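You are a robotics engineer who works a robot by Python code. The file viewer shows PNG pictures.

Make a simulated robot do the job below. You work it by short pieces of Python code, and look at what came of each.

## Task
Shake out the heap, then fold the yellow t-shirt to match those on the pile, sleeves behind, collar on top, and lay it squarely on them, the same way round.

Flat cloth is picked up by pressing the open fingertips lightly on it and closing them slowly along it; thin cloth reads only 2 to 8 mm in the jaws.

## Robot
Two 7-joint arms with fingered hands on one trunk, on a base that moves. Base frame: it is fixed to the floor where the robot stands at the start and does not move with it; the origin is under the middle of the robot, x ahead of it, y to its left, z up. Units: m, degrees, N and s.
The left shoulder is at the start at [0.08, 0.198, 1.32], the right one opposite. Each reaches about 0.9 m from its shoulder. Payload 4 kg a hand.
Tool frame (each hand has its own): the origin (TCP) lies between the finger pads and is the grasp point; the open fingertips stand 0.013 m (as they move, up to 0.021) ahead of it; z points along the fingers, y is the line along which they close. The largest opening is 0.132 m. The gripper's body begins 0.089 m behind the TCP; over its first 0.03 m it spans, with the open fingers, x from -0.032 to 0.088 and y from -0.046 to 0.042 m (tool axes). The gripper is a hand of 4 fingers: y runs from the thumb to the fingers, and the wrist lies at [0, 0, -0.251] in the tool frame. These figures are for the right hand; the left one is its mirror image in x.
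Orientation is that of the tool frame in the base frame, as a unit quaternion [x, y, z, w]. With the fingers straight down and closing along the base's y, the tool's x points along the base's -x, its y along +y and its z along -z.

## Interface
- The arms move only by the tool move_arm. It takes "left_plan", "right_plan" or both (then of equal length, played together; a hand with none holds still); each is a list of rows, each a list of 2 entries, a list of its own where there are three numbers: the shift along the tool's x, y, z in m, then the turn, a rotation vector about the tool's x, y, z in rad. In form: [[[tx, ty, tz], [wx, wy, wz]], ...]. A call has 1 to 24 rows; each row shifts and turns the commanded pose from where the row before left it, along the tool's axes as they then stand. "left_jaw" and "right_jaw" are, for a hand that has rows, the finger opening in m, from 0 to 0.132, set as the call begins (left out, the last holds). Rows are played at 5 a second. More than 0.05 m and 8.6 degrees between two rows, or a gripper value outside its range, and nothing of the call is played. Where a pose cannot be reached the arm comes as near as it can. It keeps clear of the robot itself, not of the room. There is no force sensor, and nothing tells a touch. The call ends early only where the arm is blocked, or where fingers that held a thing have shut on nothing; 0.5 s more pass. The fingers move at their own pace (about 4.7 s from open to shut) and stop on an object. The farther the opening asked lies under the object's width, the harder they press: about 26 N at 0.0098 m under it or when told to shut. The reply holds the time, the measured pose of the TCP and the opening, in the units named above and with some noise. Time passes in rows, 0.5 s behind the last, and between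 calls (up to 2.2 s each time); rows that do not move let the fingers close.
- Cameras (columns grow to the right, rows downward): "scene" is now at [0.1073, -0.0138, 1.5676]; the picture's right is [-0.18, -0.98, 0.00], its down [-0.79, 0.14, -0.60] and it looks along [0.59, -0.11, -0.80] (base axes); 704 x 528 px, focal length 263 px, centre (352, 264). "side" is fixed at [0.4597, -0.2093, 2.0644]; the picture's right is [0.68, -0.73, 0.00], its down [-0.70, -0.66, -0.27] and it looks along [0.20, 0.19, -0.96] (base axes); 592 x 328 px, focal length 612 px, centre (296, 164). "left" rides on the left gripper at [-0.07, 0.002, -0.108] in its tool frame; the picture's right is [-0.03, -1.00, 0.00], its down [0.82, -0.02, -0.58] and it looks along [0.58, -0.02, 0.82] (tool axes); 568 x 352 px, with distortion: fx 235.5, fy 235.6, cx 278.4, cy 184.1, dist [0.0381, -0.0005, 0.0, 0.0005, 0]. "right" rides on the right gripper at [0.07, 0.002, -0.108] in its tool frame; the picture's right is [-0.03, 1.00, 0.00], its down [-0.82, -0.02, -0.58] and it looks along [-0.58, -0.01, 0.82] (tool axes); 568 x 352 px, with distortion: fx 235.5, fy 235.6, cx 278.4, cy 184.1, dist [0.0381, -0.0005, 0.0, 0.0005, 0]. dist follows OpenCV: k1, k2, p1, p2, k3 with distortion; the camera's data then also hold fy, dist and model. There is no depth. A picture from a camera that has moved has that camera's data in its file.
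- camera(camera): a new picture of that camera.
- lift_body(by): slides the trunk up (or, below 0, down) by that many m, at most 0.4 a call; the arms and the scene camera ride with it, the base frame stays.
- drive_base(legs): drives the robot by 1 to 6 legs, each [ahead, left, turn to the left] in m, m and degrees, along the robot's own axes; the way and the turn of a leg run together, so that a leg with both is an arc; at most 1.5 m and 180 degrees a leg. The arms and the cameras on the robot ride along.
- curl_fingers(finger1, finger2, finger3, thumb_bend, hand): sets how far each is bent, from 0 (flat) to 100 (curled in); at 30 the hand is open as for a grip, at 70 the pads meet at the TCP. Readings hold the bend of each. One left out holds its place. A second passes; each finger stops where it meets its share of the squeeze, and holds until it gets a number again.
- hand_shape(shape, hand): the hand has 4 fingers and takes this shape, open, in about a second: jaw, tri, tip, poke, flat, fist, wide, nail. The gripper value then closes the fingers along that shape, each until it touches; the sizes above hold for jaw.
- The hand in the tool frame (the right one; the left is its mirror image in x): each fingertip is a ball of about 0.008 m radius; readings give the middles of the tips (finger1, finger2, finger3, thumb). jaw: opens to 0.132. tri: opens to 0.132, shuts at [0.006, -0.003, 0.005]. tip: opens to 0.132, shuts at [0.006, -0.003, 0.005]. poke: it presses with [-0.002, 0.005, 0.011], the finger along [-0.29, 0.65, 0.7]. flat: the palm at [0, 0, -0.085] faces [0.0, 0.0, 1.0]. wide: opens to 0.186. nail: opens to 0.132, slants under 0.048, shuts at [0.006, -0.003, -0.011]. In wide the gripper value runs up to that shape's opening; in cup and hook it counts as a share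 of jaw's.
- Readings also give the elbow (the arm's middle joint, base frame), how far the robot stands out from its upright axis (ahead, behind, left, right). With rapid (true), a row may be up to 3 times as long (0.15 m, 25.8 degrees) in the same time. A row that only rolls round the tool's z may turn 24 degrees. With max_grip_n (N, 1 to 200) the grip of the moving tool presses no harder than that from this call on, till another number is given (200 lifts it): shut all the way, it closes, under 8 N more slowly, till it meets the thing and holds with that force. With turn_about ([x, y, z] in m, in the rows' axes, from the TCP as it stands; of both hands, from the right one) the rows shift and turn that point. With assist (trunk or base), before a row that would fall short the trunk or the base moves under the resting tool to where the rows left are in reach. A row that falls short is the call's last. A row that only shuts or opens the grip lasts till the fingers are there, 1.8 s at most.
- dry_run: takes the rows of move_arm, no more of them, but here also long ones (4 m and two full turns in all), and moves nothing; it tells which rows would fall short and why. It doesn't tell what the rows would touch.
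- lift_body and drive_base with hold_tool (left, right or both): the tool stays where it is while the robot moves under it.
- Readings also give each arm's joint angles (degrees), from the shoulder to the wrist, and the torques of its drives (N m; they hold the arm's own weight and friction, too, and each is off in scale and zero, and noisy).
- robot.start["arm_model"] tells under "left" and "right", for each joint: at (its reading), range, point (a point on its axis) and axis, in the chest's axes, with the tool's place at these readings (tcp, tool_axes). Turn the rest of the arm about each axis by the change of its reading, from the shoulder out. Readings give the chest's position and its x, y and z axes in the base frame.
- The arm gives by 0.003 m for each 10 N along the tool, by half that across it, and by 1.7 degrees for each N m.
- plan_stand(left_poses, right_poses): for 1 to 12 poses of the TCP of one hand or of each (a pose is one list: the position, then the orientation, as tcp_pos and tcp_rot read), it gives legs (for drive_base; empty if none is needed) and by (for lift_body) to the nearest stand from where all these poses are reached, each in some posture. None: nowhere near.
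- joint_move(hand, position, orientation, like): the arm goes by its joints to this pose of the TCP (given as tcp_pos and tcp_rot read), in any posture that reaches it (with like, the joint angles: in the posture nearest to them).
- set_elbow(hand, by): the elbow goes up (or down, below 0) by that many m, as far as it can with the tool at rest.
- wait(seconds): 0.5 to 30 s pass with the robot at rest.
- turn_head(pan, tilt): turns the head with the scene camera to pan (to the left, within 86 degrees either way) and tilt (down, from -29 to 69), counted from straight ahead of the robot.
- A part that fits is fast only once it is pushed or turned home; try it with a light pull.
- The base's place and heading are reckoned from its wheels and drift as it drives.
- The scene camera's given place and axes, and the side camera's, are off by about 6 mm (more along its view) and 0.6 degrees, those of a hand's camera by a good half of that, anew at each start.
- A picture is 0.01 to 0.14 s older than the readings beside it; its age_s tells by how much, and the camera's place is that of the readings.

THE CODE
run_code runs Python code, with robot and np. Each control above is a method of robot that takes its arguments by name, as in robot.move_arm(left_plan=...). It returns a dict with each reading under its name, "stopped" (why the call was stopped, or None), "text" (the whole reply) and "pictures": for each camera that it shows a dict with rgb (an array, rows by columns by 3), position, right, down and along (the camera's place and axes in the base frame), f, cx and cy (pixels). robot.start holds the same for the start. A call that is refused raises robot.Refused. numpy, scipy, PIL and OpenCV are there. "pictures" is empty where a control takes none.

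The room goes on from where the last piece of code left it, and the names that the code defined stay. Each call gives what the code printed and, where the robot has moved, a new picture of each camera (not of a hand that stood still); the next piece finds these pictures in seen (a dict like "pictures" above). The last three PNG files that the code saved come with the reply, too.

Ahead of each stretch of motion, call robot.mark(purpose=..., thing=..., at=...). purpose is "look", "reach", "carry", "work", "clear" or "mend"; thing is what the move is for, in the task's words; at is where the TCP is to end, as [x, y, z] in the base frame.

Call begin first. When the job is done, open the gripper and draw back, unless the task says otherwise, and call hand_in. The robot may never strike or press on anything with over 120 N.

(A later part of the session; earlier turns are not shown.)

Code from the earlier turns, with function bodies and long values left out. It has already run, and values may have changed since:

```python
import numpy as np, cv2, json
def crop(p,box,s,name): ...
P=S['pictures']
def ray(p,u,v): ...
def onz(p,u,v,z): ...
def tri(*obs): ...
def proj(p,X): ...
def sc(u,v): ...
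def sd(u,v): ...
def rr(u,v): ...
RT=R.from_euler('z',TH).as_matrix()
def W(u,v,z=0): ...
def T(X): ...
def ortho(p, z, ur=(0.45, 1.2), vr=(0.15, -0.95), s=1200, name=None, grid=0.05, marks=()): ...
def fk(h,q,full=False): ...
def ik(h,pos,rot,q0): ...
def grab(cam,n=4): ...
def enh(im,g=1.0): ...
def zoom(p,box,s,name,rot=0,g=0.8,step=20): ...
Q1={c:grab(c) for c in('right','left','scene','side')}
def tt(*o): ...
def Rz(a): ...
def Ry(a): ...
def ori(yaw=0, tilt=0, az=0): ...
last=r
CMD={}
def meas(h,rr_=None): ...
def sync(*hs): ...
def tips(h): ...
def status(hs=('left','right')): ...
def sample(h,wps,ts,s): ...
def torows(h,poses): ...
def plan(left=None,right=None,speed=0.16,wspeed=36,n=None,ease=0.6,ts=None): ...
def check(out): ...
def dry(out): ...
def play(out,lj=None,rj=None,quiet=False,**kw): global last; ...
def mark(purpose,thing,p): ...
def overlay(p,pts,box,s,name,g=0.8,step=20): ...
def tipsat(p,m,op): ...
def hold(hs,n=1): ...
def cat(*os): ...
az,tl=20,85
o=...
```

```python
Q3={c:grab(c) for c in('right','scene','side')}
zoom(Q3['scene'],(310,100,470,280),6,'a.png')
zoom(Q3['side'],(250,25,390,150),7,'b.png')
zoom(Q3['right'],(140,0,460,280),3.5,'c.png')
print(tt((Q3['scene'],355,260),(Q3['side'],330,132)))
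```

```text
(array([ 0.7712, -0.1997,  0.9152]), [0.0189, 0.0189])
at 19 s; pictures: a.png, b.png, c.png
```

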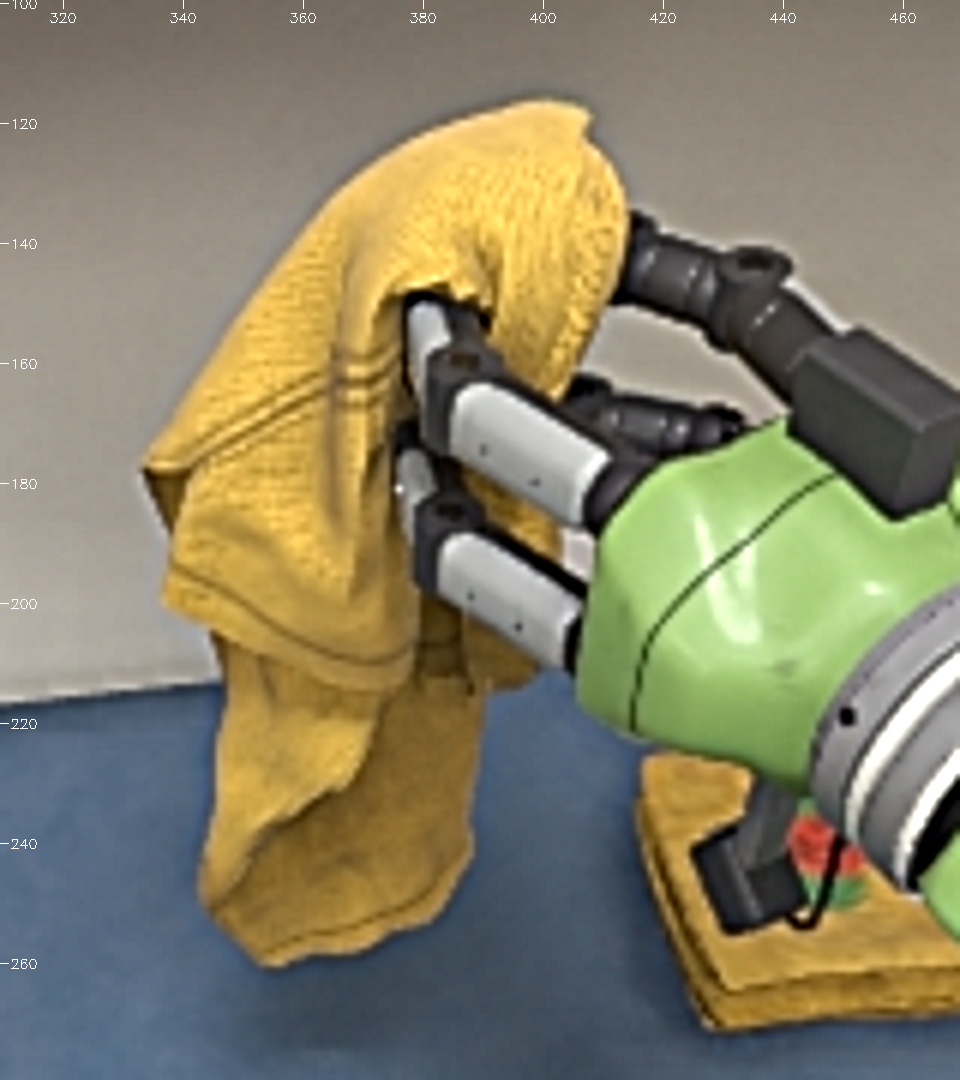

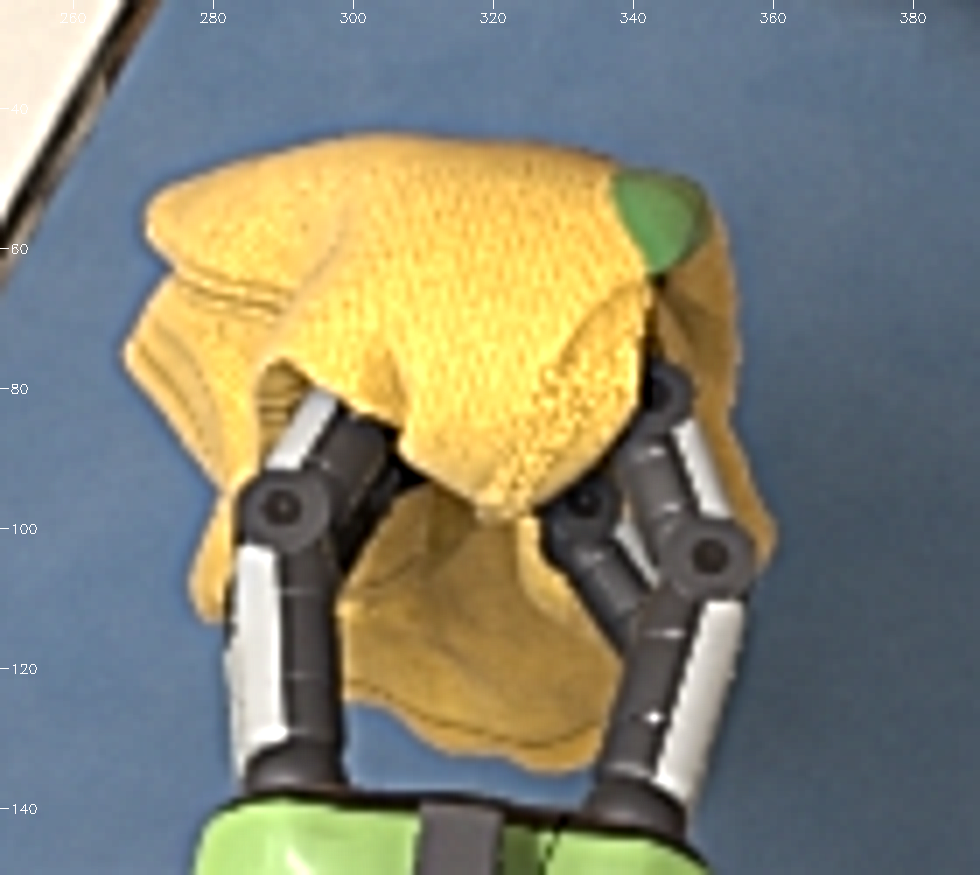

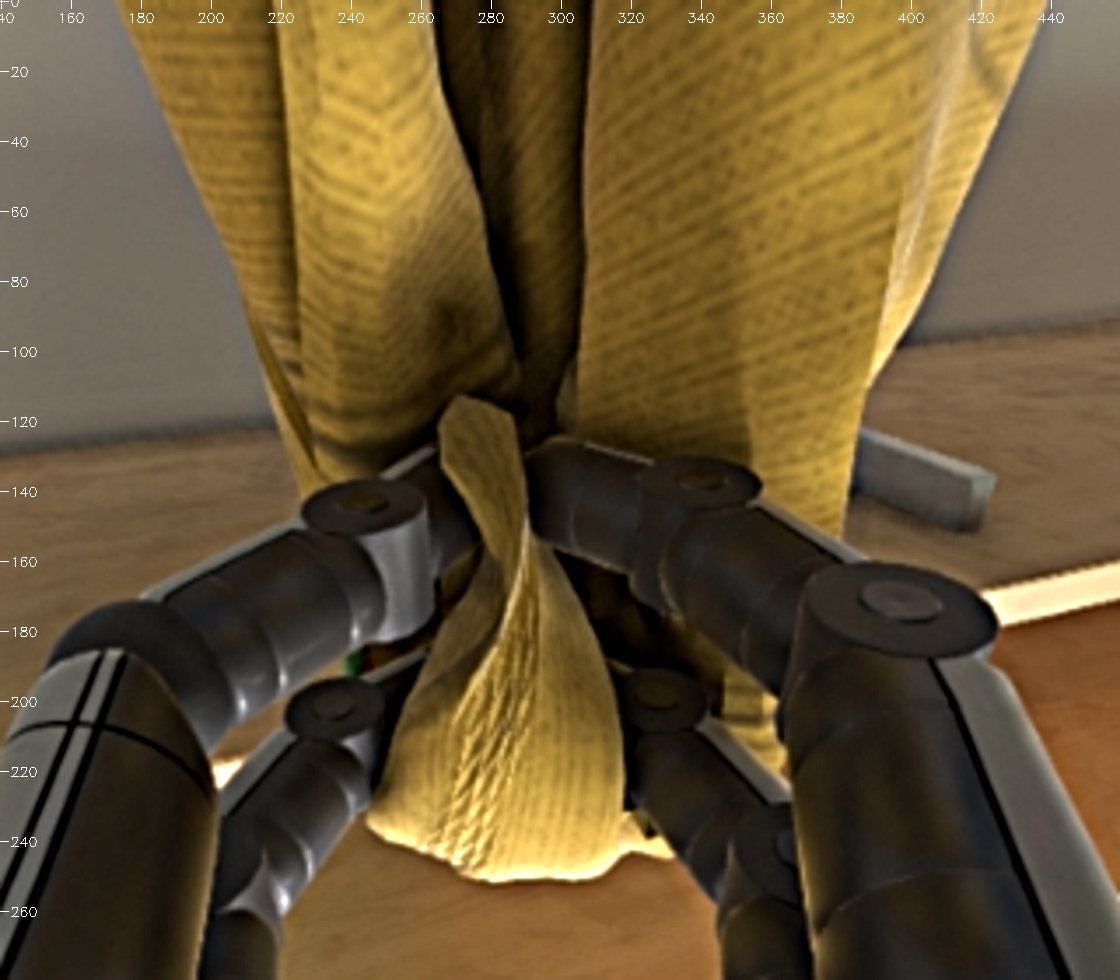

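```python
for (p,az,tl) in[((0.68,-0.22,1.24),20,60),((0.70,-0.22,1.24),15,55),((0.70,-0.22,1.22),10,50)]:
    o=plan(right=[(p,ori(az,tl,az))]);print(p,az,tl);check(o);dry(o)
for (p,az,tl,yaw) in[((0.62,0.0,1.15),-50,70,-50),((0.62,0.0,1.15),-60,75,-60),((0.64,0.0,1.15),-45,65,45),((0.62,-0.02,1.15),-50,80,-50)]:
    o=plan(left=[(p,ori(yaw,tl,az))]);print(p,az,tl,yaw);check(o);dry(o)
```

```text
(0.68, -0.22, 1.24) 20 60
right 4 rows; end q [ -3. -31.  75. 123. 143. 137.  34.] maxstep 8 bad []
every row is in reach
right fingertips at the last pose, as now bent (base frame): [[0.704, -0.012, 1.222], [0.72, -0.003, 1.253], [0.729, -0.017, 1.253], [0.714, -0.025, 1.221]]
(0.7, -0.22, 1.24) 15 55
right 5 rows; end q [ -9. -32.  85. 111. 131. 140.  34.] maxstep 9 bad []
every row is in reach
right fingertips at the last pose, as now bent (base frame): [[0.723, -0.007, 1.222], [0.741, 0.002, 1.252], [0.75, -0.013, 1.252], [0.731, -0.021, 1.221]]
(0.7, -0.22, 1.22) 10 50
right 6 rows; end q [-14. -35.  89. 106. 121. 142.  36.] maxstep 10 bad []
every row is in reach
right fingertips at the last pose, as now bent (base frame): [[0.722, -0.007, 1.203], [0.744, 0.002, 1.23], [0.75, -0.014, 1.231], [0.729, -0.021, 1.202]]
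(0.62, 0.0, 1.15) -50 70 -50
left 13 rows; end q [  16.   -7.   30.  147.  164.  162. -172.] maxstep 24 bad [(8, np.float64(0.002), np.float64(1.3)), (9, np.float64(0.007), np.float64(5.2)), (10, np.float64(0.012), np.float64(8.9)), (11, np.float64(0.017), np.float64(11.8)), (12, np.float64(0.02), np.float64(13.8))]
left hand would fall short: row 7, 10, 11, 12, 13 (row 7: the arm would meet the robot's body; short by 0.006 m and 3.0 degrees; another posture of the arm reaches the last pose; with assist the robot looks for a place from which the rows are in reach)
left fingertips at the last pose, as now bent (base frame): [[0.644, 0.231, 1.165], [0.634, 0.237, 1.132], [0.552, 0.114, 1.132], [0.563, 0.107, 1.165]]
(0.62, 0.0, 1.15) -60 75 -60
left 15 rows; end q [  13.   -2.   26.  147.  164.  164. -172.] maxstep 22 bad [(9, np.float64(0.009), np.float64(4.2)), (10, np.float64(0.016), np.float64(8.5)), (11, np.float64(0.022), np.float64(12.5)), (12, np.float64(0.028), np.float64(15.9)), (13, np.float64(0.032), np.float64(18.8)), (14, np.float64(0.034), np.float64(20.8))]
left hand would fall short: row 7, 10, 11, 12, 13, 14, 15 (row 7: the arm would meet the robot's body; short by 0.008 m and 4.0 degrees; another posture of the arm reaches the last pose; with assist the robot looks for a place from which the rows are in reach)
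left fingertips at the last pose, as now bent (base frame): [[0.652, 0.222, 1.166], [0.646, 0.228, 1.132], [0.544, 0.121, 1.132], [0.55, 0.115, 1.166]]
(0.64, 0.0, 1.15) -45 65 45
left 12 rows; end q [ 16.  -4.  25. 147. 164. 160. -83.] maxstep 37 bad [(9, np.float64(0.003), np.float64(3.7)), (10, np.float64(0.007), np.float64(6.6)), (11, np.float64(0.009), np.float64(8.4))]
left hand would fall short: row 5, 6, 7, 8, 9, 10, 11, 12 (row 5: the arm would meet the robot's body; short by 0.003 m and 2.0 degrees; another posture of the arm reaches the last pose; with assist the robot looks for a place from which the rows are in reach)
left fingertips at the last pose, as now bent (base frame): [[0.599, 0.209, 1.081], [0.582, 0.177, 1.081], [0.637, 0.147, 1.215], [0.654, 0.179, 1.215]]
(0.62, -0.02, 1.15) -50 80 -50
left 15 rows; end q [  12.   -6.   30.  147.  164.  160. -170.] maxstep 17 bad [(8, np.float64(0.002), np.float64(1.7)), (9, np.float64(0.008), np.float64(6.2)), (10, np.float64(0.013), np.float64(10.4)), (11, np.float64(0.017), np.float64(14.3)), (12, np.float64(0.02), np.float64(17.6)), (13, np.float64(0.023), np.float64(20.3)), (14, np.float64(0.025), np.float64(22.2))]
left hand would fall short: row 8, 10, 11, 12, 13, 14, 15 (row 8: the arm would meet the robot's body; short by 0.005 m and 2.0 degrees; another posture of the arm reaches the last pose; with assist the robot looks for a place from which the rows are in reach)
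left fingertips at the last pose, as now bent (base frame): [[0.648, 0.213, 1.167], [0.643, 0.216, 1.132], [0.561, 0.093, 1.132], [0.566, 0.09, 1.167]]
at 19 s; pictures: scene, side
```

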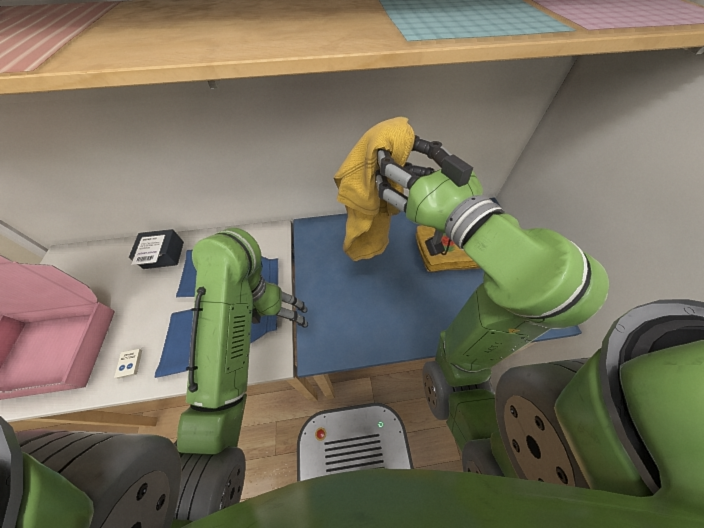

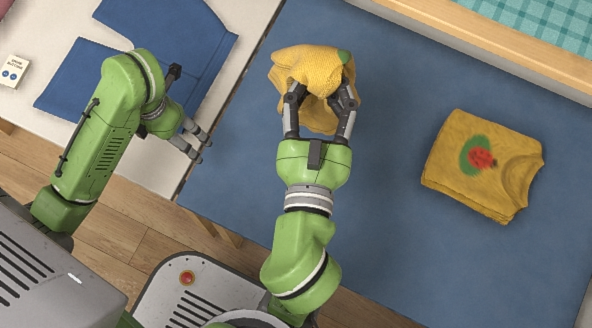

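```python
m=ori(10,52,10);p0=np.array([0.70,-0.22,1.235])
o1=plan(right=[(p0,m)])
mark('work','yellow t-shirt (shake out)',p0)
play(o1)
up=p0+[0,0,0.055];dn=p0+[0,0,-0.045]
seq=[up,up,dn,dn,up,up,dn,dn,up,up,p0,p0]
sh={'right':[(q,m) for q in seq]}
check(sh)
play(sh,rapid=True)
last=robot.wait(seconds=1.0)
Q4={c:grab(c) for c in('right','scene','side')}
zoom(Q4['scene'],(310,120,470,300),6,'a.png')
zoom(Q4['side'],(250,25,390,170),7,'b.png')
```

```text
t 20.5 stopped None chest [ 0.2379 -0.1056  1.3161]
right [ 0.6998 -0.2193  1.2344] err [-0.0002  0.0007 -0.0006] ang 0.3 jaw 0.0 q [-14.5, -33.5, 88.9, 106.9, 119.5, 143.3, 34.9]
right 12 rows; end q [-14. -21.  78. 112. 106. 159.  21.] maxstep 32 bad []
t 23.9 stopped None chest [ 0.238  -0.1053  1.3161]
right [ 0.699  -0.2193  1.2352] err [-0.001   0.0007  0.0002] ang 0.1 jaw 0.0 q [-14.5, -24.7, 81.0, 111.1, 110.1, 154.7, 25.2]
at 27 s; pictures: scene, right, side, a.png, b.png
```

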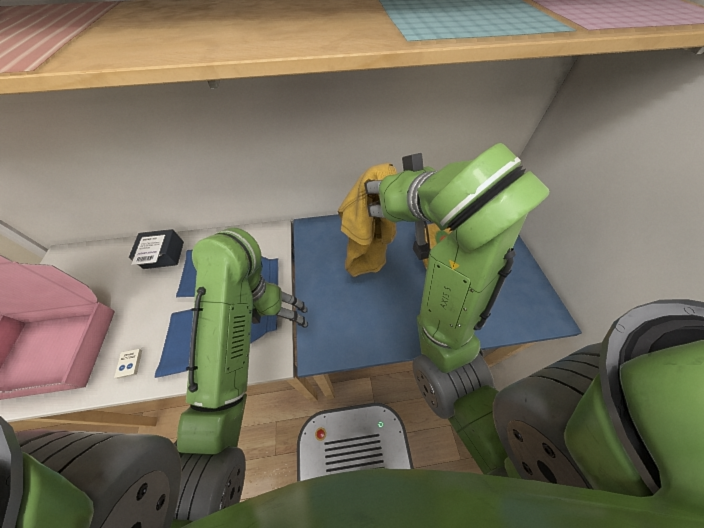

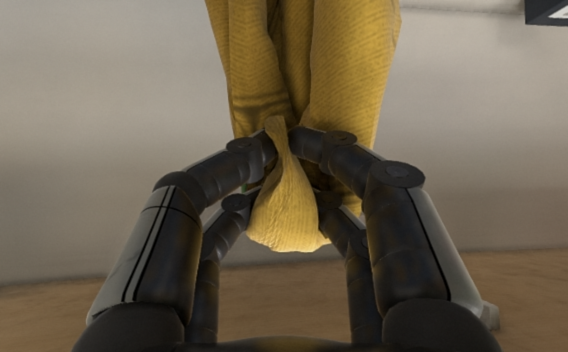

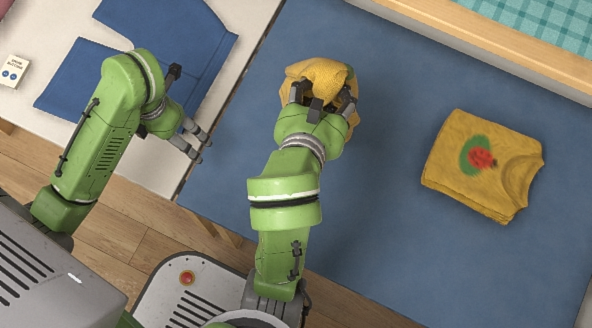

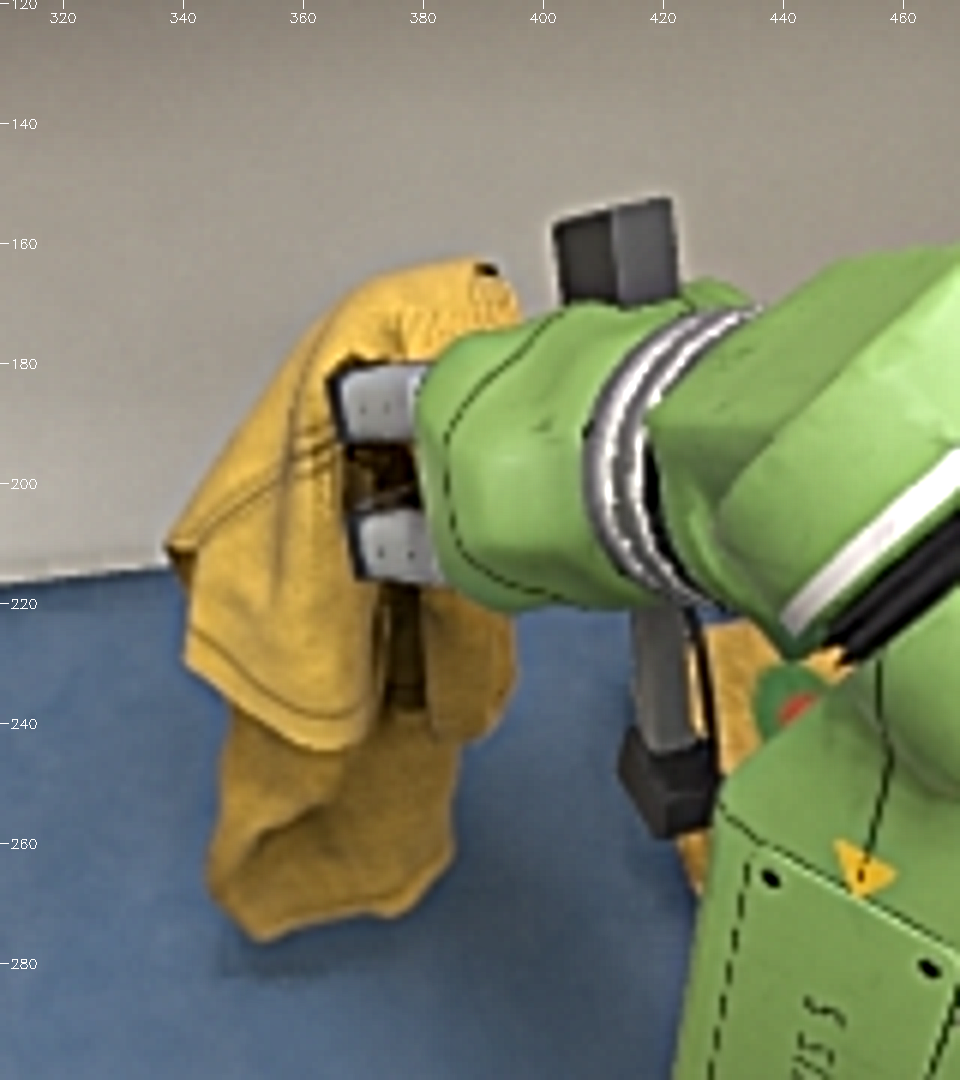

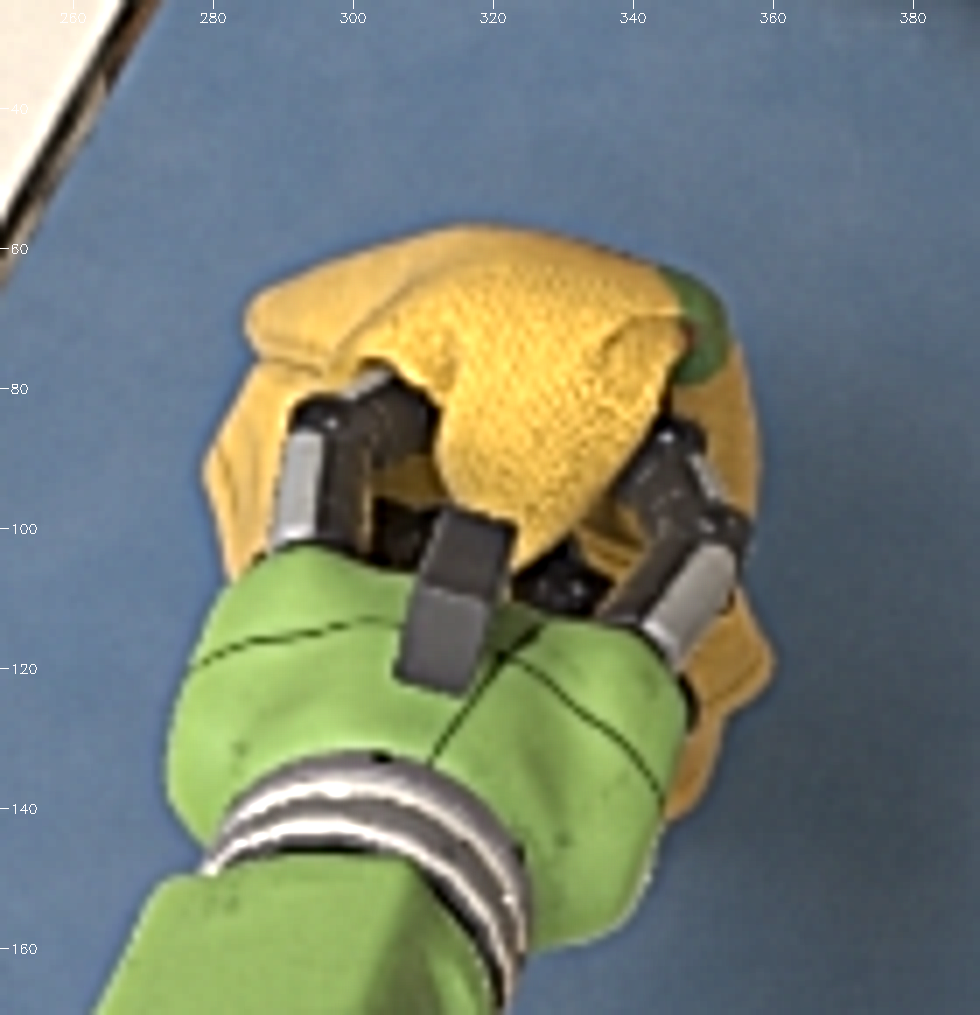

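```python
oR=[((0.75,-0.23,1.235),ori(95,55,10)),((0.80,-0.24,1.225),ori(180,58,10))]
for (p,az,tl,yaw) in[((0.72,0.0,1.10),-60,55,120),((0.74,-0.02,1.10),-60,60,120),((0.74,-0.02,1.10),-50,60,130)]:
    oL=[((0.69,0.02,1.03),ori(yaw/2,tl/2,az)),(p,ori(yaw,tl,az))]
    o=plan(left=oL,right=oR,wspeed=40);print(p,az,tl,yaw);check(o);dry(o)
```

```text
(0.72, 0.0, 1.1) -60 55 120
left 27 rows; end q [ 14.  25. -12. 140. 164. 164. -14.] maxstep 35 bad [(23, np.float64(0.002), np.float64(1.6)), (24, np.float64(0.003), np.float64(2.7)), (25, np.float64(0.004), np.float64(3.6)), (26, np.float64(0.004), np.float64(4.3))]
right 27 rows; end q [  -5.  -27.   87.   89.  148.  111. -119.] maxstep 7 bad []
left hand would fall short: row 24 (row 24: joint 5, 6 at its end (1 is at the shoulder); short by 0.004 m and 3.0 degrees; another posture of the arm reaches the last pose; with assist the robot looks for a place from which the rows are in reach)
left fingertips at the last pose, as now bent (base frame): [[0.629, 0.164, 1.067], [0.642, 0.145, 1.095], [0.754, 0.241, 1.107], [0.742, 0.259, 1.079]]
right fingertips at the last pose, as now bent (base frame): [[0.845, -0.014, 1.235], [0.824, -0.009, 1.207], [0.819, 0.007, 1.213], [0.842, 0.001, 1.24]]
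(0.74, -0.02, 1.1) -60 60 120
left 27 rows; end q [ 10.  27. -12. 138. 164. 159.  -8.] maxstep 31 bad [(20, np.float64(0.002), np.float64(1.7)), (21, np.float64(0.004), np.float64(3.6)), (22, np.float64(0.006), np.float64(5.3)), (23, np.float64(0.007), np.float64(6.9)), (24, np.float64(0.008), np.float64(8.1)), (25, np.float64(0.009), np.float64(9.1)), (26, np.float64(0.01), np.float64(9.9))]
right 27 rows; end q [  -5.  -27.   87.   89.  148.  111. -119.] maxstep 7 bad []
left hand would fall short: row 21, 22, 23, 24 (row 21: joint 5 at its end (1 is at the shoulder); short by 0.006 m and 5.0 degrees; another posture of the arm reaches the last pose; with assist the robot looks for a place from which the rows are in reach)
left fingertips at the last pose, as now bent (base frame): [[0.651, 0.152, 1.065], [0.662, 0.135, 1.095], [0.774, 0.231, 1.109], [0.763, 0.248, 1.079]]
right fingertips at the last pose, as now bent (base frame): [[0.845, -0.014, 1.235], [0.824, -0.009, 1.207], [0.819, 0.007, 1.213], [0.842, 0.001, 1.24]]
(0.74, -0.02, 1.1) -50 60 130
left 27 rows; end q [  6.  22. -12. 145. 164. 146.   9.] maxstep 42 bad [(20, np.float64(0.002), np.float64(2.3)), (21, np.float64(0.004), np.float64(4.0)), (22, np.float64(0.005), np.float64(5.4)), (23, np.float64(0.007), np.float64(6.6)), (24, np.float64(0.008), np.float64(7.6)), (25, np.float64(0.008), np.float64(8.3)), (26, np.float64(0.009), np.float64(8.7))]
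right 27 rows; end q [  -5.  -27.   87.   89.  148.  111. -119.] maxstep 7 bad []
left hand would fall short: row 21, 22, 23, 24 (row 21: joint 5 at its end (1 is at the shoulder); short by 0.006 m and 5.0 degrees; another posture of the arm reaches the last pose; with assist the robot looks for a place from which the rows are in reach)
left fingertips at the last pose, as now bent (base frame): [[0.659, 0.143, 1.065], [0.672, 0.128, 1.095], [0.767, 0.241, 1.11], [0.753, 0.256, 1.08]]
right fingertips at the last pose, as now bent (base frame): [[0.845, -0.014, 1.235], [0.824, -0.009, 1.207], [0.819, 0.007, 1.213], [0.842, 0.001, 1.24]]
at 27 s; pictures: scene, side
```

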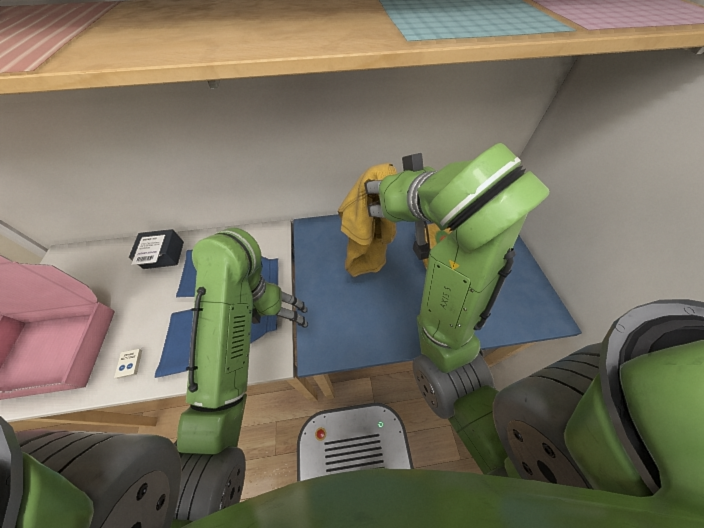

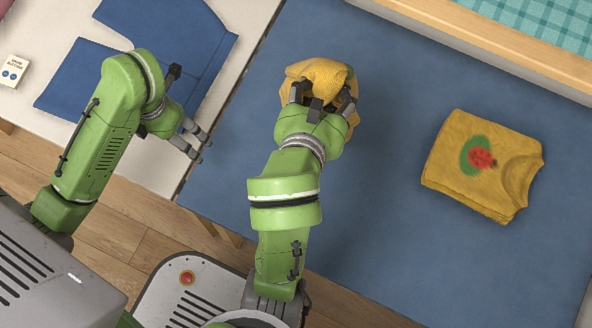

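```python
def ikT(h,p,m,q0=None):
    cp=T(last['chest position']);ca=RT.T@np.array(last['chest axes']).T
    q0=np.array(last[h+'_joint angles'] if q0 is None else q0,float)
    return ik(h,ca.T@(np.array(p)-cp),ca.T@m,q0)
for p in[(0.72,-0.05,1.12),(0.80,-0.16,1.08)]:
  for az in(-20,-30,-40,-50,-70):
    for tl in(50,65):
        a=ikT('left',p,ori(az+180,tl,az),[-5,-30,60,90,130,110,40]);b=ikT('left',p,ori(az+180,tl,az),[-5,-30,60,90,-60,-110,40])
        print(p,az,tl,a[0].round(0),round(a[1],3),round(a[2],1),'|',b[0].round(0),round(b[1],3),round(b[2],1))
```

```text
(0.72, -0.05, 1.12) -20 50 [-19. -33.  66. 112. 142. 116.  51.] 0.0 0.0 | [ -19.  -36.   70.  110.   38. -114.  -53.] 0.0 0.0
(0.72, -0.05, 1.12) -20 65 [-19. -38.  50. 125. 156.  85.  64.] 0.0 0.0 | [-19. -40.  52. 124.  26. -85. -66.] 0.0 0.0
(0.72, -0.05, 1.12) -30 50 [-11. -32.  66. 110. 155. 118.  39.] 0.0 0.0 | [ -11.  -33.   67.  110.   54. -117.  -62.] 0.0 0.0
(0.72, -0.05, 1.12) -30 65 [-10.  -7.  10. 147. 164. 106.  46.] 0.002 1.2 | [ -8. -34.  47. 126.  48. -91. -78.] 0.0 0.0
(0.72, -0.05, 1.12) -40 50 [ -4. -27.  64. 108. 164. 124.  27.] 0.0 0.0 | [  -4.  -30.   67.  106.   69. -122.  -69.] 0.0 0.0
(0.72, -0.05, 1.12) -40 65 [ -5.   3.   6. 147. 164. 123.  33.] 0.008 6.3 | [  1. -29.  46. 122.  67. -99. -85.] 0.0 0.0
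(0.72, -0.05, 1.12) -50 50 [  1.  -7.  40. 118. 164. 142.  12.] 0.0 0.0 | [   1.  -26.   68.  101.   83. -128.  -74.] 0.0 0.0
(0.72, -0.05, 1.12) -50 65 [ -0.  15.  -2. 147. 164. 141.  18.] 0.011 10.3 | [   7.  -25.   48.  115.   84. -108.  -89.] 0.0 0.0
(0.72, -0.05, 1.12) -70 50 [  6.  10.  26. 114. 164. 163. -17.] 0.0 0.0 | [   6.  -19.   73.   82.  108. -142.  -81.] 0.0 0.0
(0.72, -0.05, 1.12) -70 65 [  6.  29. -12. 138. 164. 164. -13.] 0.007 13.7 | [  12.  -15.   53.   96.  112. -127.  -92.] 0.0 0.0
(0.8, -0.16, 1.08) -20 50 [-32. -12.  57.  88. 140. 101.  67.] 0.0 0.0 | [-32. -15.  63.  84.  21. -99. -51.] 0.0 0.0
(0.8, -0.16, 1.08) -20 65 [-33. -20.  49.  98. 146.  75.  80.] 0.0 0.0 | [-33. -25.  57.  92.   7. -72. -58.] 0.0 0.0
(0.8, -0.16, 1.08) -30 50 [-26. -13.  58.  88. 152. 100.  56.] 0.0 0.0 | [ -26.  -14.   59.   87.   34. -100.  -62.] 0.0 0.0
(0.8, -0.16, 1.08) -30 65 [-26. -21.  50.  98. 164.  73.  66.] 0.0 0.0 | [-26. -21.  50.  98.  25. -73. -73.] 0.0 0.0
(0.8, -0.16, 1.08) -40 50 [-21. -12.  58.  87. 163. 102.  44.] 0.0 0.0 | [ -21.  -11.   56.   88.   47. -103.  -72.] 0.0 0.0
(0.8, -0.16, 1.08) -40 65 [-23.  17. -12. 134. 164.  93.  51.] 0.005 4.6 | [-19. -16.  44. 100.  43. -79. -86.] 0.0 0.0
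(0.8, -0.16, 1.08) -50 50 [-16.  25.  -5. 123. 164. 121.  29.] 0.0 0.1 | [ -16.   -7.   53.   86.   59. -107.  -80.] 0.0 0.0
(0.8, -0.16, 1.08) -50 65 [-21.  22. -12. 133. 164. 106.  40.] 0.012 10.7 | [-13. -11.  42.  98.  60. -86. -95.] 0.0 0.0
(0.8, -0.16, 1.08) -70 50 [-12.  38. -12. 116. 164. 140.   2.] 0.006 5.9 | [ -10.    3.   49.   77.   83. -119.  -92.] 0.0 0.0
(0.8, -0.16, 1.08) -70 65 [-14.  35. -12. 122. 164. 136.   8.] 0.019 19.3 | [  -6.    0.   39.   85.   87. -103. -106.] 0.0 0.0
at 27 s; pictures: none, as the robot has not moved
```

```python
oR=[((0.755,-0.23,1.235),ori(95,55,10)),((0.81,-0.24,1.225),ori(180,58,10))]
oL=[((0.66,0.02,1.04),ori(74,25,-20)),((0.69,-0.05,1.11),ori(150,56,-30))]
o=plan(left=oL,right=oR,n=24);check(o);dry(o)
mark('reach','yellow t-shirt (shoulder)',(0.80,-0.17,1.10))
play(o,lj=0.10)
last=robot.wait(seconds=1.0)
Q5={c:grab(c) for c in('right','left','scene','side')}
zoom(Q5['scene'],(300,120,460,300),6,'a.png')
zoom(Q5['left'],(0,0,568,352),2.4,'b.png',step=40)
zoom(Q5['right'],(0,0,568,352),2.4,'c.png',step=40)
```

```text
left 27 rows; end q [-11.  -8.  16. 147. 152. 125.  38.] maxstep 12 bad []
right 27 rows; end q [  -5.  -25.   86.   87.  148.  111. -118.] maxstep 7 bad []
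every row is in reach
left fingertips at the last pose, as now bent (base frame): [[0.638, 0.094, 1.075], [0.657, 0.082, 1.103], [0.711, 0.219, 1.12], [0.691, 0.231, 1.092]]
right fingertips at the last pose, as now bent (base frame): [[0.854, -0.012, 1.236], [0.833, -0.006, 1.207], [0.828, 0.009, 1.213], [0.851, 0.003, 1.24]]
t 34.0 stopped None chest [ 0.2382 -0.1058  1.3161]
left [ 0.6897 -0.0498  1.1104] err [-0.0003  0.0002  0.0004] ang 0.3 jaw 0.0969 q [-11.5, -20.7, 34.1, 137.2, 155.5, 118.2, 40.9]
right [ 0.8094 -0.2393  1.2253] err [-0.0006  0.0007  0.0003] ang 0.3 jaw 0.0 q [-5.0, -24.2, 85.8, 87.8, 147.9, 111.7, -118.7]
at 35 s; pictures: scene, right, left, side, a.png, b.png, c.png
```

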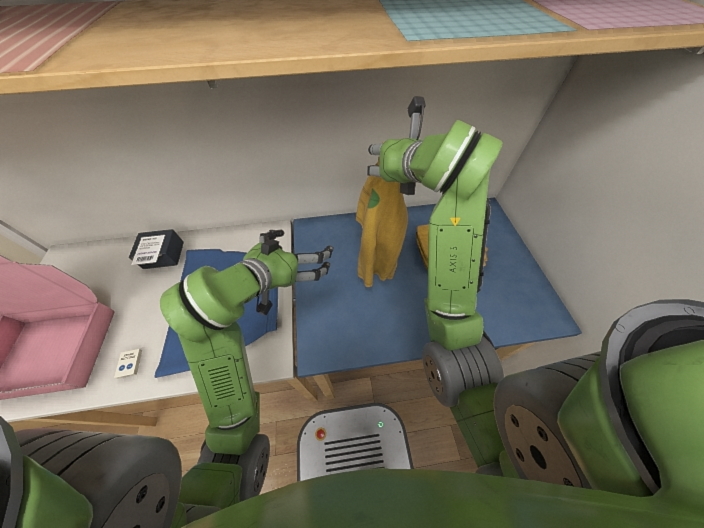

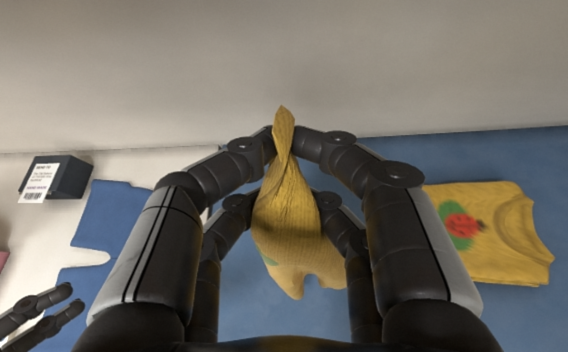

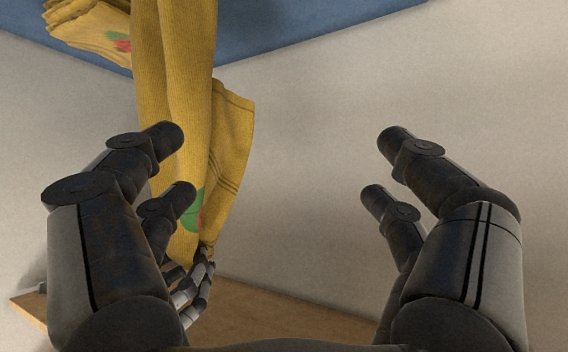

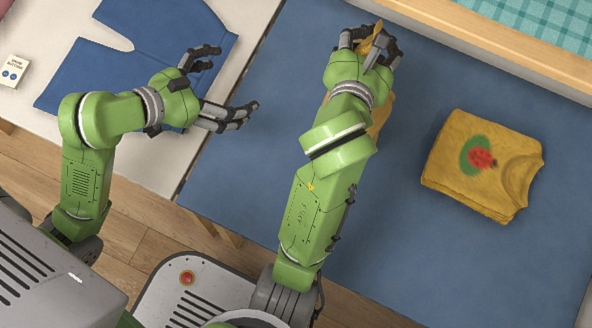

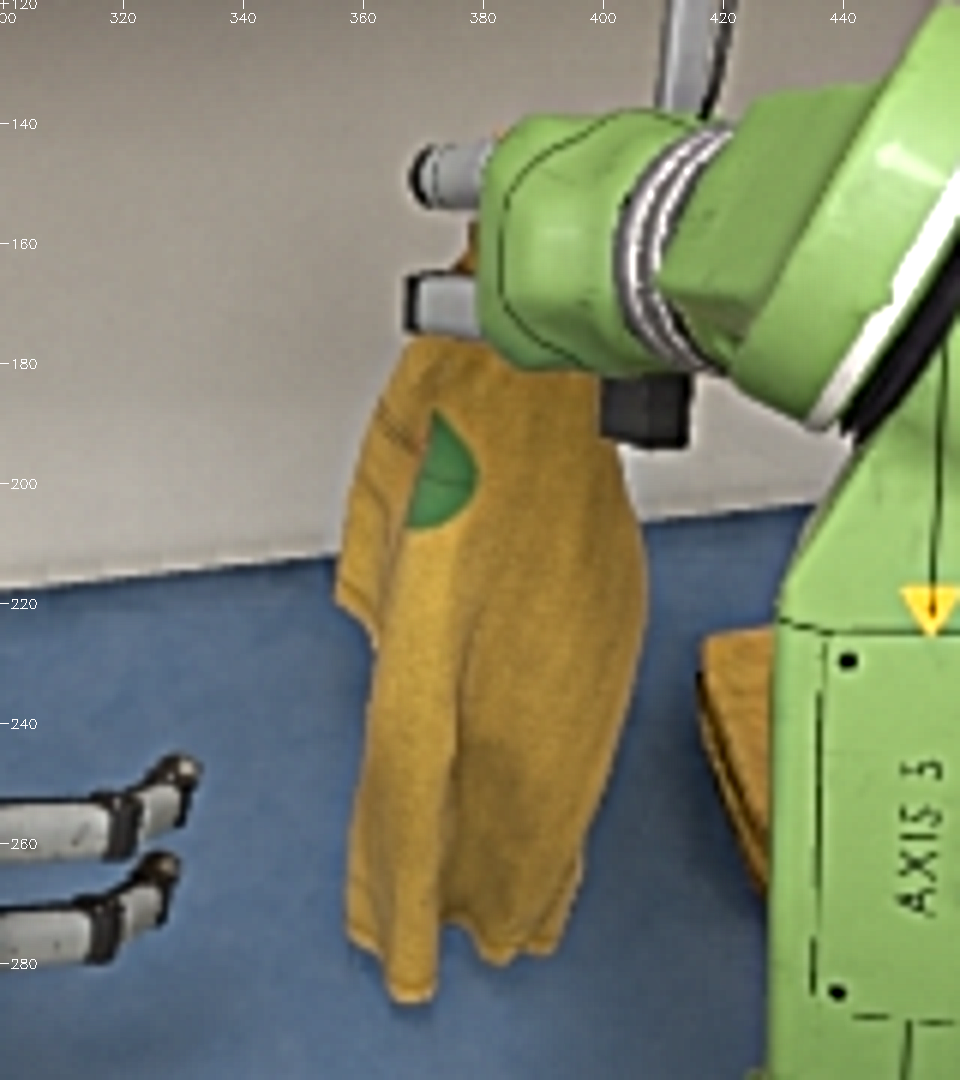

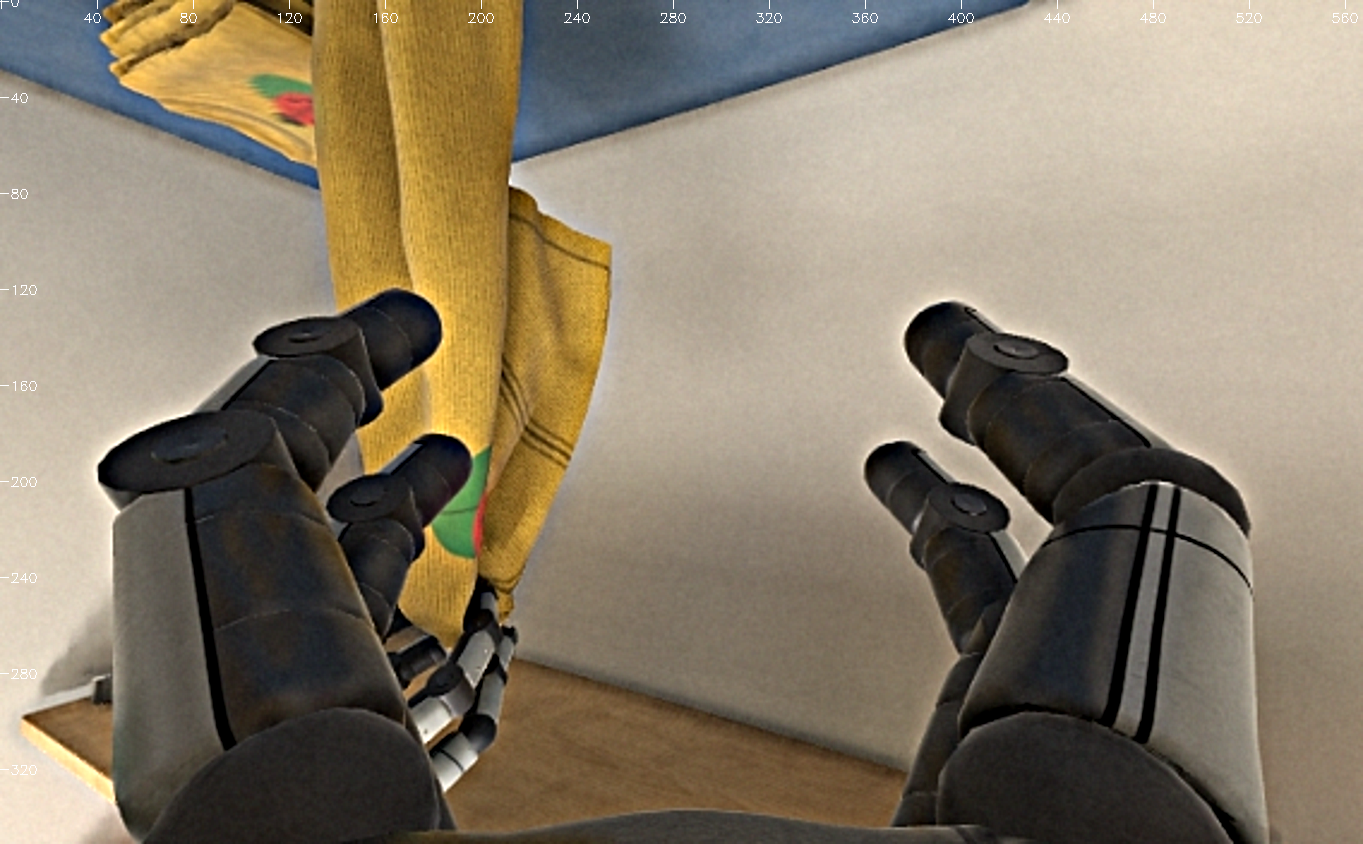

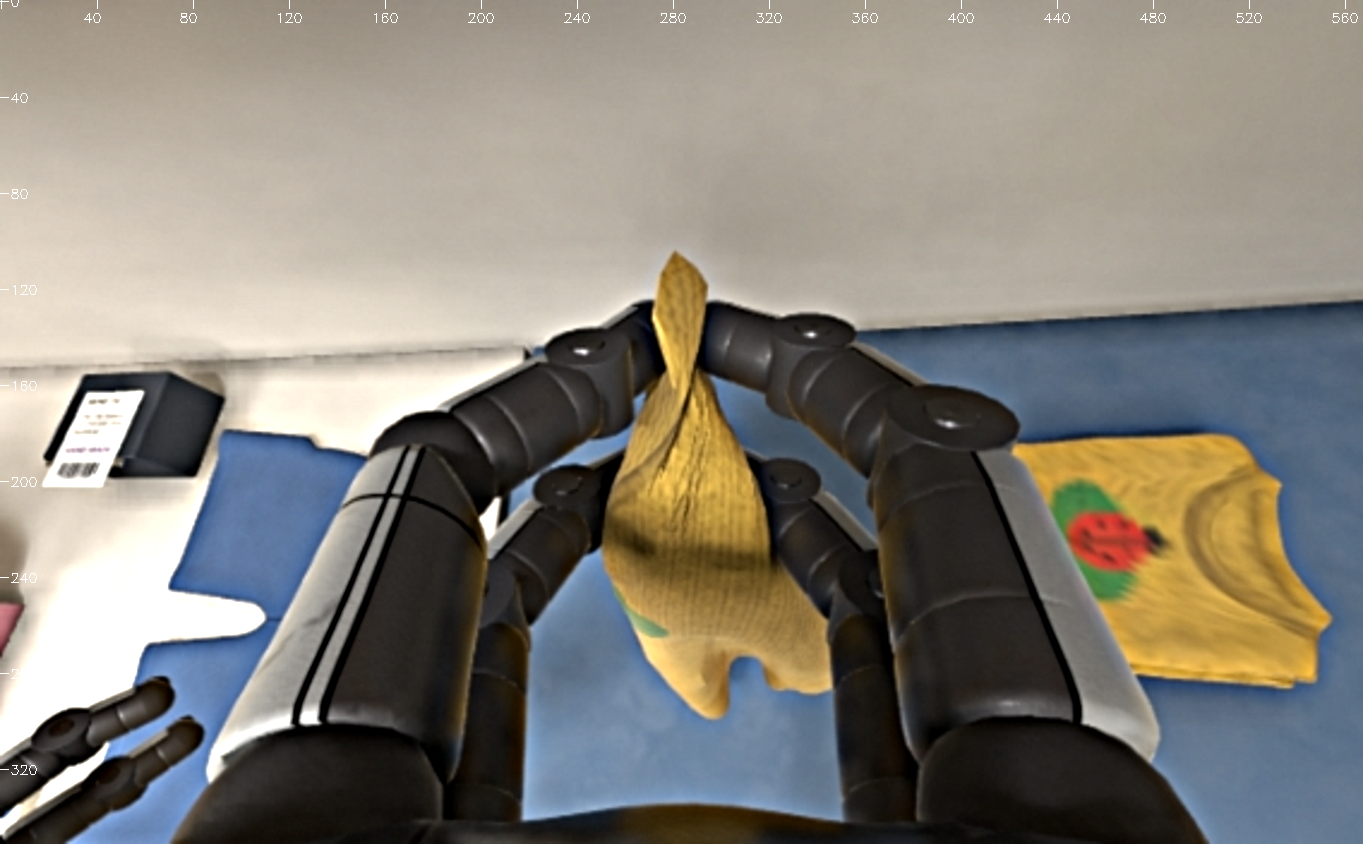

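```python
L,Sx=Q5['left'],Q5['scene']
print('cuff corner',tt((L,254,102),(Sx,355.5,219)))
print('cuff seam',tt((L,253.5,111),(Sx,356,214)))
print('armhole top',tt((L,238,190),(Sx,358.5,198)))
print('cuff lower',tt((L,213,78),(Sx,362,227)))
print('leaf bottom',tt((L,202,186),(Sx,368,207.5)))
print('leaf top',tt((L,197,231),(Sx,372,188)))
print('check: finger',T(tips('right')[0]*0),tips('right'),proj(L,tips('right')@RT.T),proj(Sx,tips('left')@RT.T))
zoom(L,(120,50,290,290),4.5,'a.png',rot=180,step=0)
zoom(Q5['side'],(300,5,420,160),7,'b.png')
```

```text
cuff corner (array([ 0.8753, -0.1973,  0.994 ]), [0.0011, 0.0011])
cuff seam (array([ 0.8812, -0.2005,  1.0065]), [0.0005, 0.0005])
armhole top (array([ 0.8255, -0.1918,  1.124 ]), [0.0064, 0.0064])
cuff lower (array([ 0.8301, -0.2183,  0.9845]), [0.0157, 0.0157])
leaf bottom (array([ 0.7886, -0.213 ,  1.1211]), [0.0013, 0.0013])
leaf top (array([ 0.7879, -0.2191,  1.178 ]), [0.0008, 0.0008])
check: finger [0. 0. 0.] [[ 0.8244 -0.2492  1.2359]
 [ 0.8052 -0.2449  1.2046]
 [ 0.803  -0.2293  1.2093]
 [ 0.8249 -0.236   1.2381]] [[200.9076 263.631 ]
 [192.7184 245.6125]
 [199.5131 251.2253]
 [207.8217 266.7373]] [[323.3267 265.9583]
 [326.3313 250.6362]
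 [278.0325 234.7899]
 [276.7059 249.3512]]
at 35 s; pictures: a.png, b.png
```

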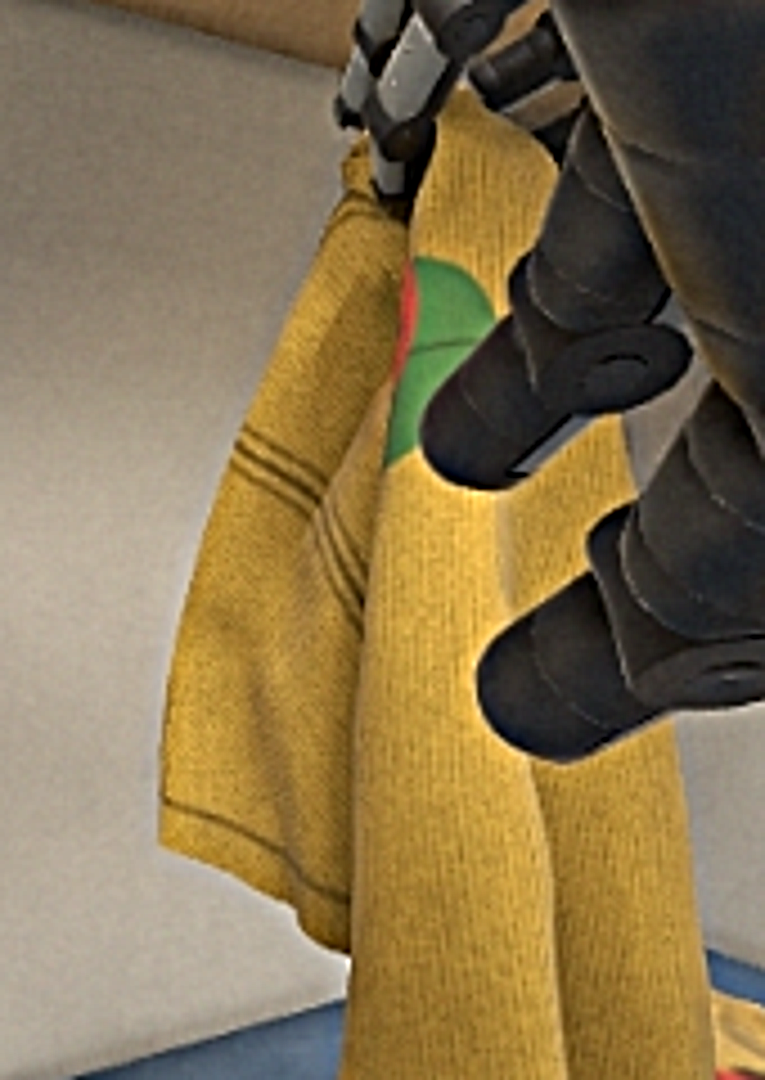

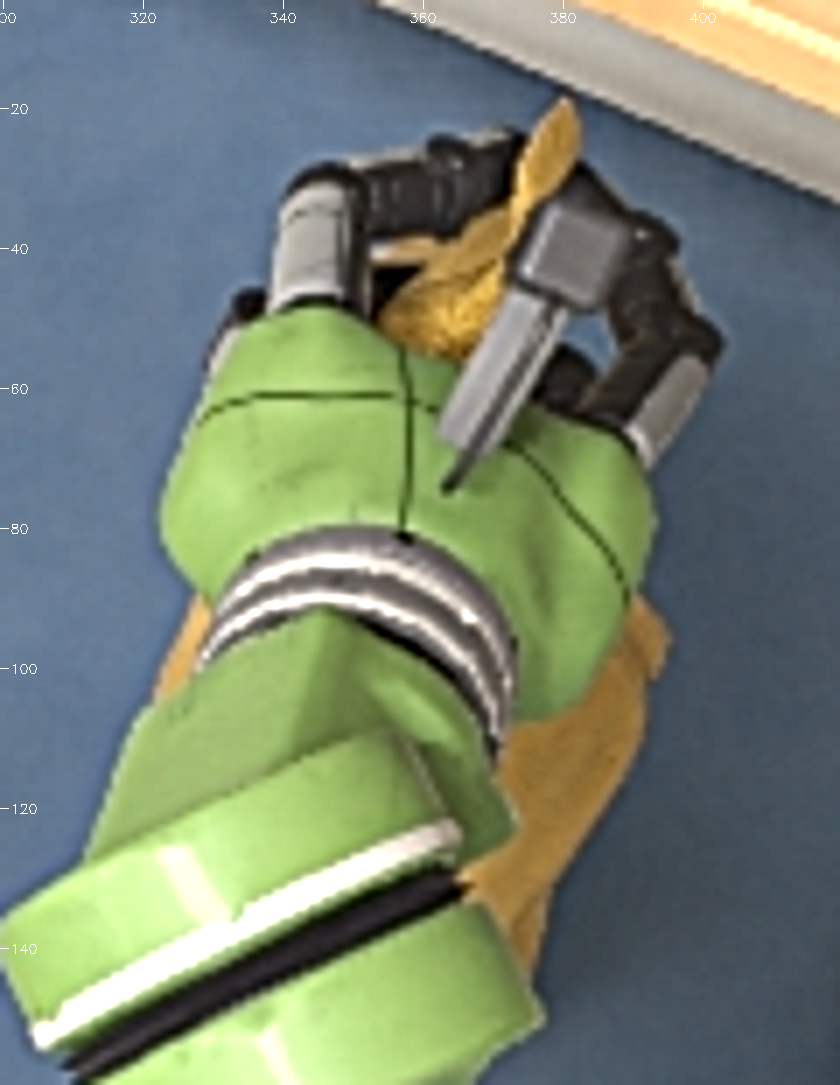

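```python
for p,yaw,tl,az in[((0.80,-0.22,1.225),240,55,30),((0.80,-0.22,1.225),240,50,35),((0.79,-0.22,1.225),245,50,40),((0.79,-0.22,1.225),235,48,30)]:
    o=plan(right=[(p,ori(yaw,tl,az))]);print(p,yaw,tl,az);check(o);dry(o)
```

```text
(0.8, -0.22, 1.225) 240 55 30
right 9 rows; end q [   1.  -27.   95.   77.  164.  114. -172.] maxstep 9 bad [(7, np.float64(0.002), np.float64(1.7)), (8, np.float64(0.006), np.float64(4.0))]
right hand would fall short: row 9 (row 9: joint 5, 7 at its end (1 is at the shoulder); short by 0.001 m and 3.0 degrees; another posture of the arm reaches the last pose; with assist the robot looks for a place from which the rows are in reach)
right fingertips at the last pose, as now bent (base frame): [[0.84, 0.027, 1.24], [0.84, 0.003, 1.213], [0.826, 0.008, 1.207], [0.829, 0.034, 1.234]]
(0.8, -0.22, 1.225) 240 50 35
right 9 rows; end q [   2.  -22.   95.   72.  164.  120. -172.] maxstep 9 bad [(7, np.float64(0.005), np.float64(3.4)), (8, np.float64(0.009), np.float64(6.2))]
right hand would fall short: row 8, 9 (row 8: joint 5, 7 at its end (1 is at the shoulder); short by 0.001 m and 4.0 degrees; another posture of the arm reaches the last pose; with assist the robot looks for a place from which the rows are in reach)
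right fingertips at the last pose, as now bent (base frame): [[0.841, 0.028, 1.238], [0.839, 0.003, 1.212], [0.824, 0.008, 1.208], [0.829, 0.034, 1.234]]
(0.79, -0.22, 1.225) 245 50 40
right 9 rows; end q [   1.  -24.   95.   75.  164.  121. -172.] maxstep 11 bad [(6, np.float64(0.005), np.float64(3.1)), (7, np.float64(0.011), np.float64(7.4)), (8, np.float64(0.015), np.float64(10.3))]
right hand would fall short: row 7, 8, 9 (row 7: joint 5, 7 at its end (1 is at the shoulder); short by 0.001 m and 4.0 degrees; another posture of the arm reaches the last pose; with assist the robot looks for a place from which the rows are in reach)
right fingertips at the last pose, as now bent (base frame): [[0.83, 0.026, 1.238], [0.831, 0.001, 1.212], [0.816, 0.004, 1.208], [0.818, 0.031, 1.234]]
(0.79, -0.22, 1.225) 235 48 30
right 8 rows; end q [   1.  -22.   95.   75.  159.  124. -172.] maxstep 10 bad [(6, np.float64(0.002), np.float64(1.1)), (7, np.float64(0.006), np.float64(4.0))]
right hand would fall short: row 8 (row 8: joint 3, 7 at its end (1 is at the shoulder); short by 0.002 m and 4.0 degrees; another posture of the arm reaches the last pose; with assist the robot looks for a place from which the rows are in reach)
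right fingertips at the last pose, as now bent (base frame): [[0.833, 0.024, 1.237], [0.828, -0.001, 1.212], [0.814, 0.005, 1.208], [0.821, 0.031, 1.233]]
at 35 s; pictures: scene, side
```

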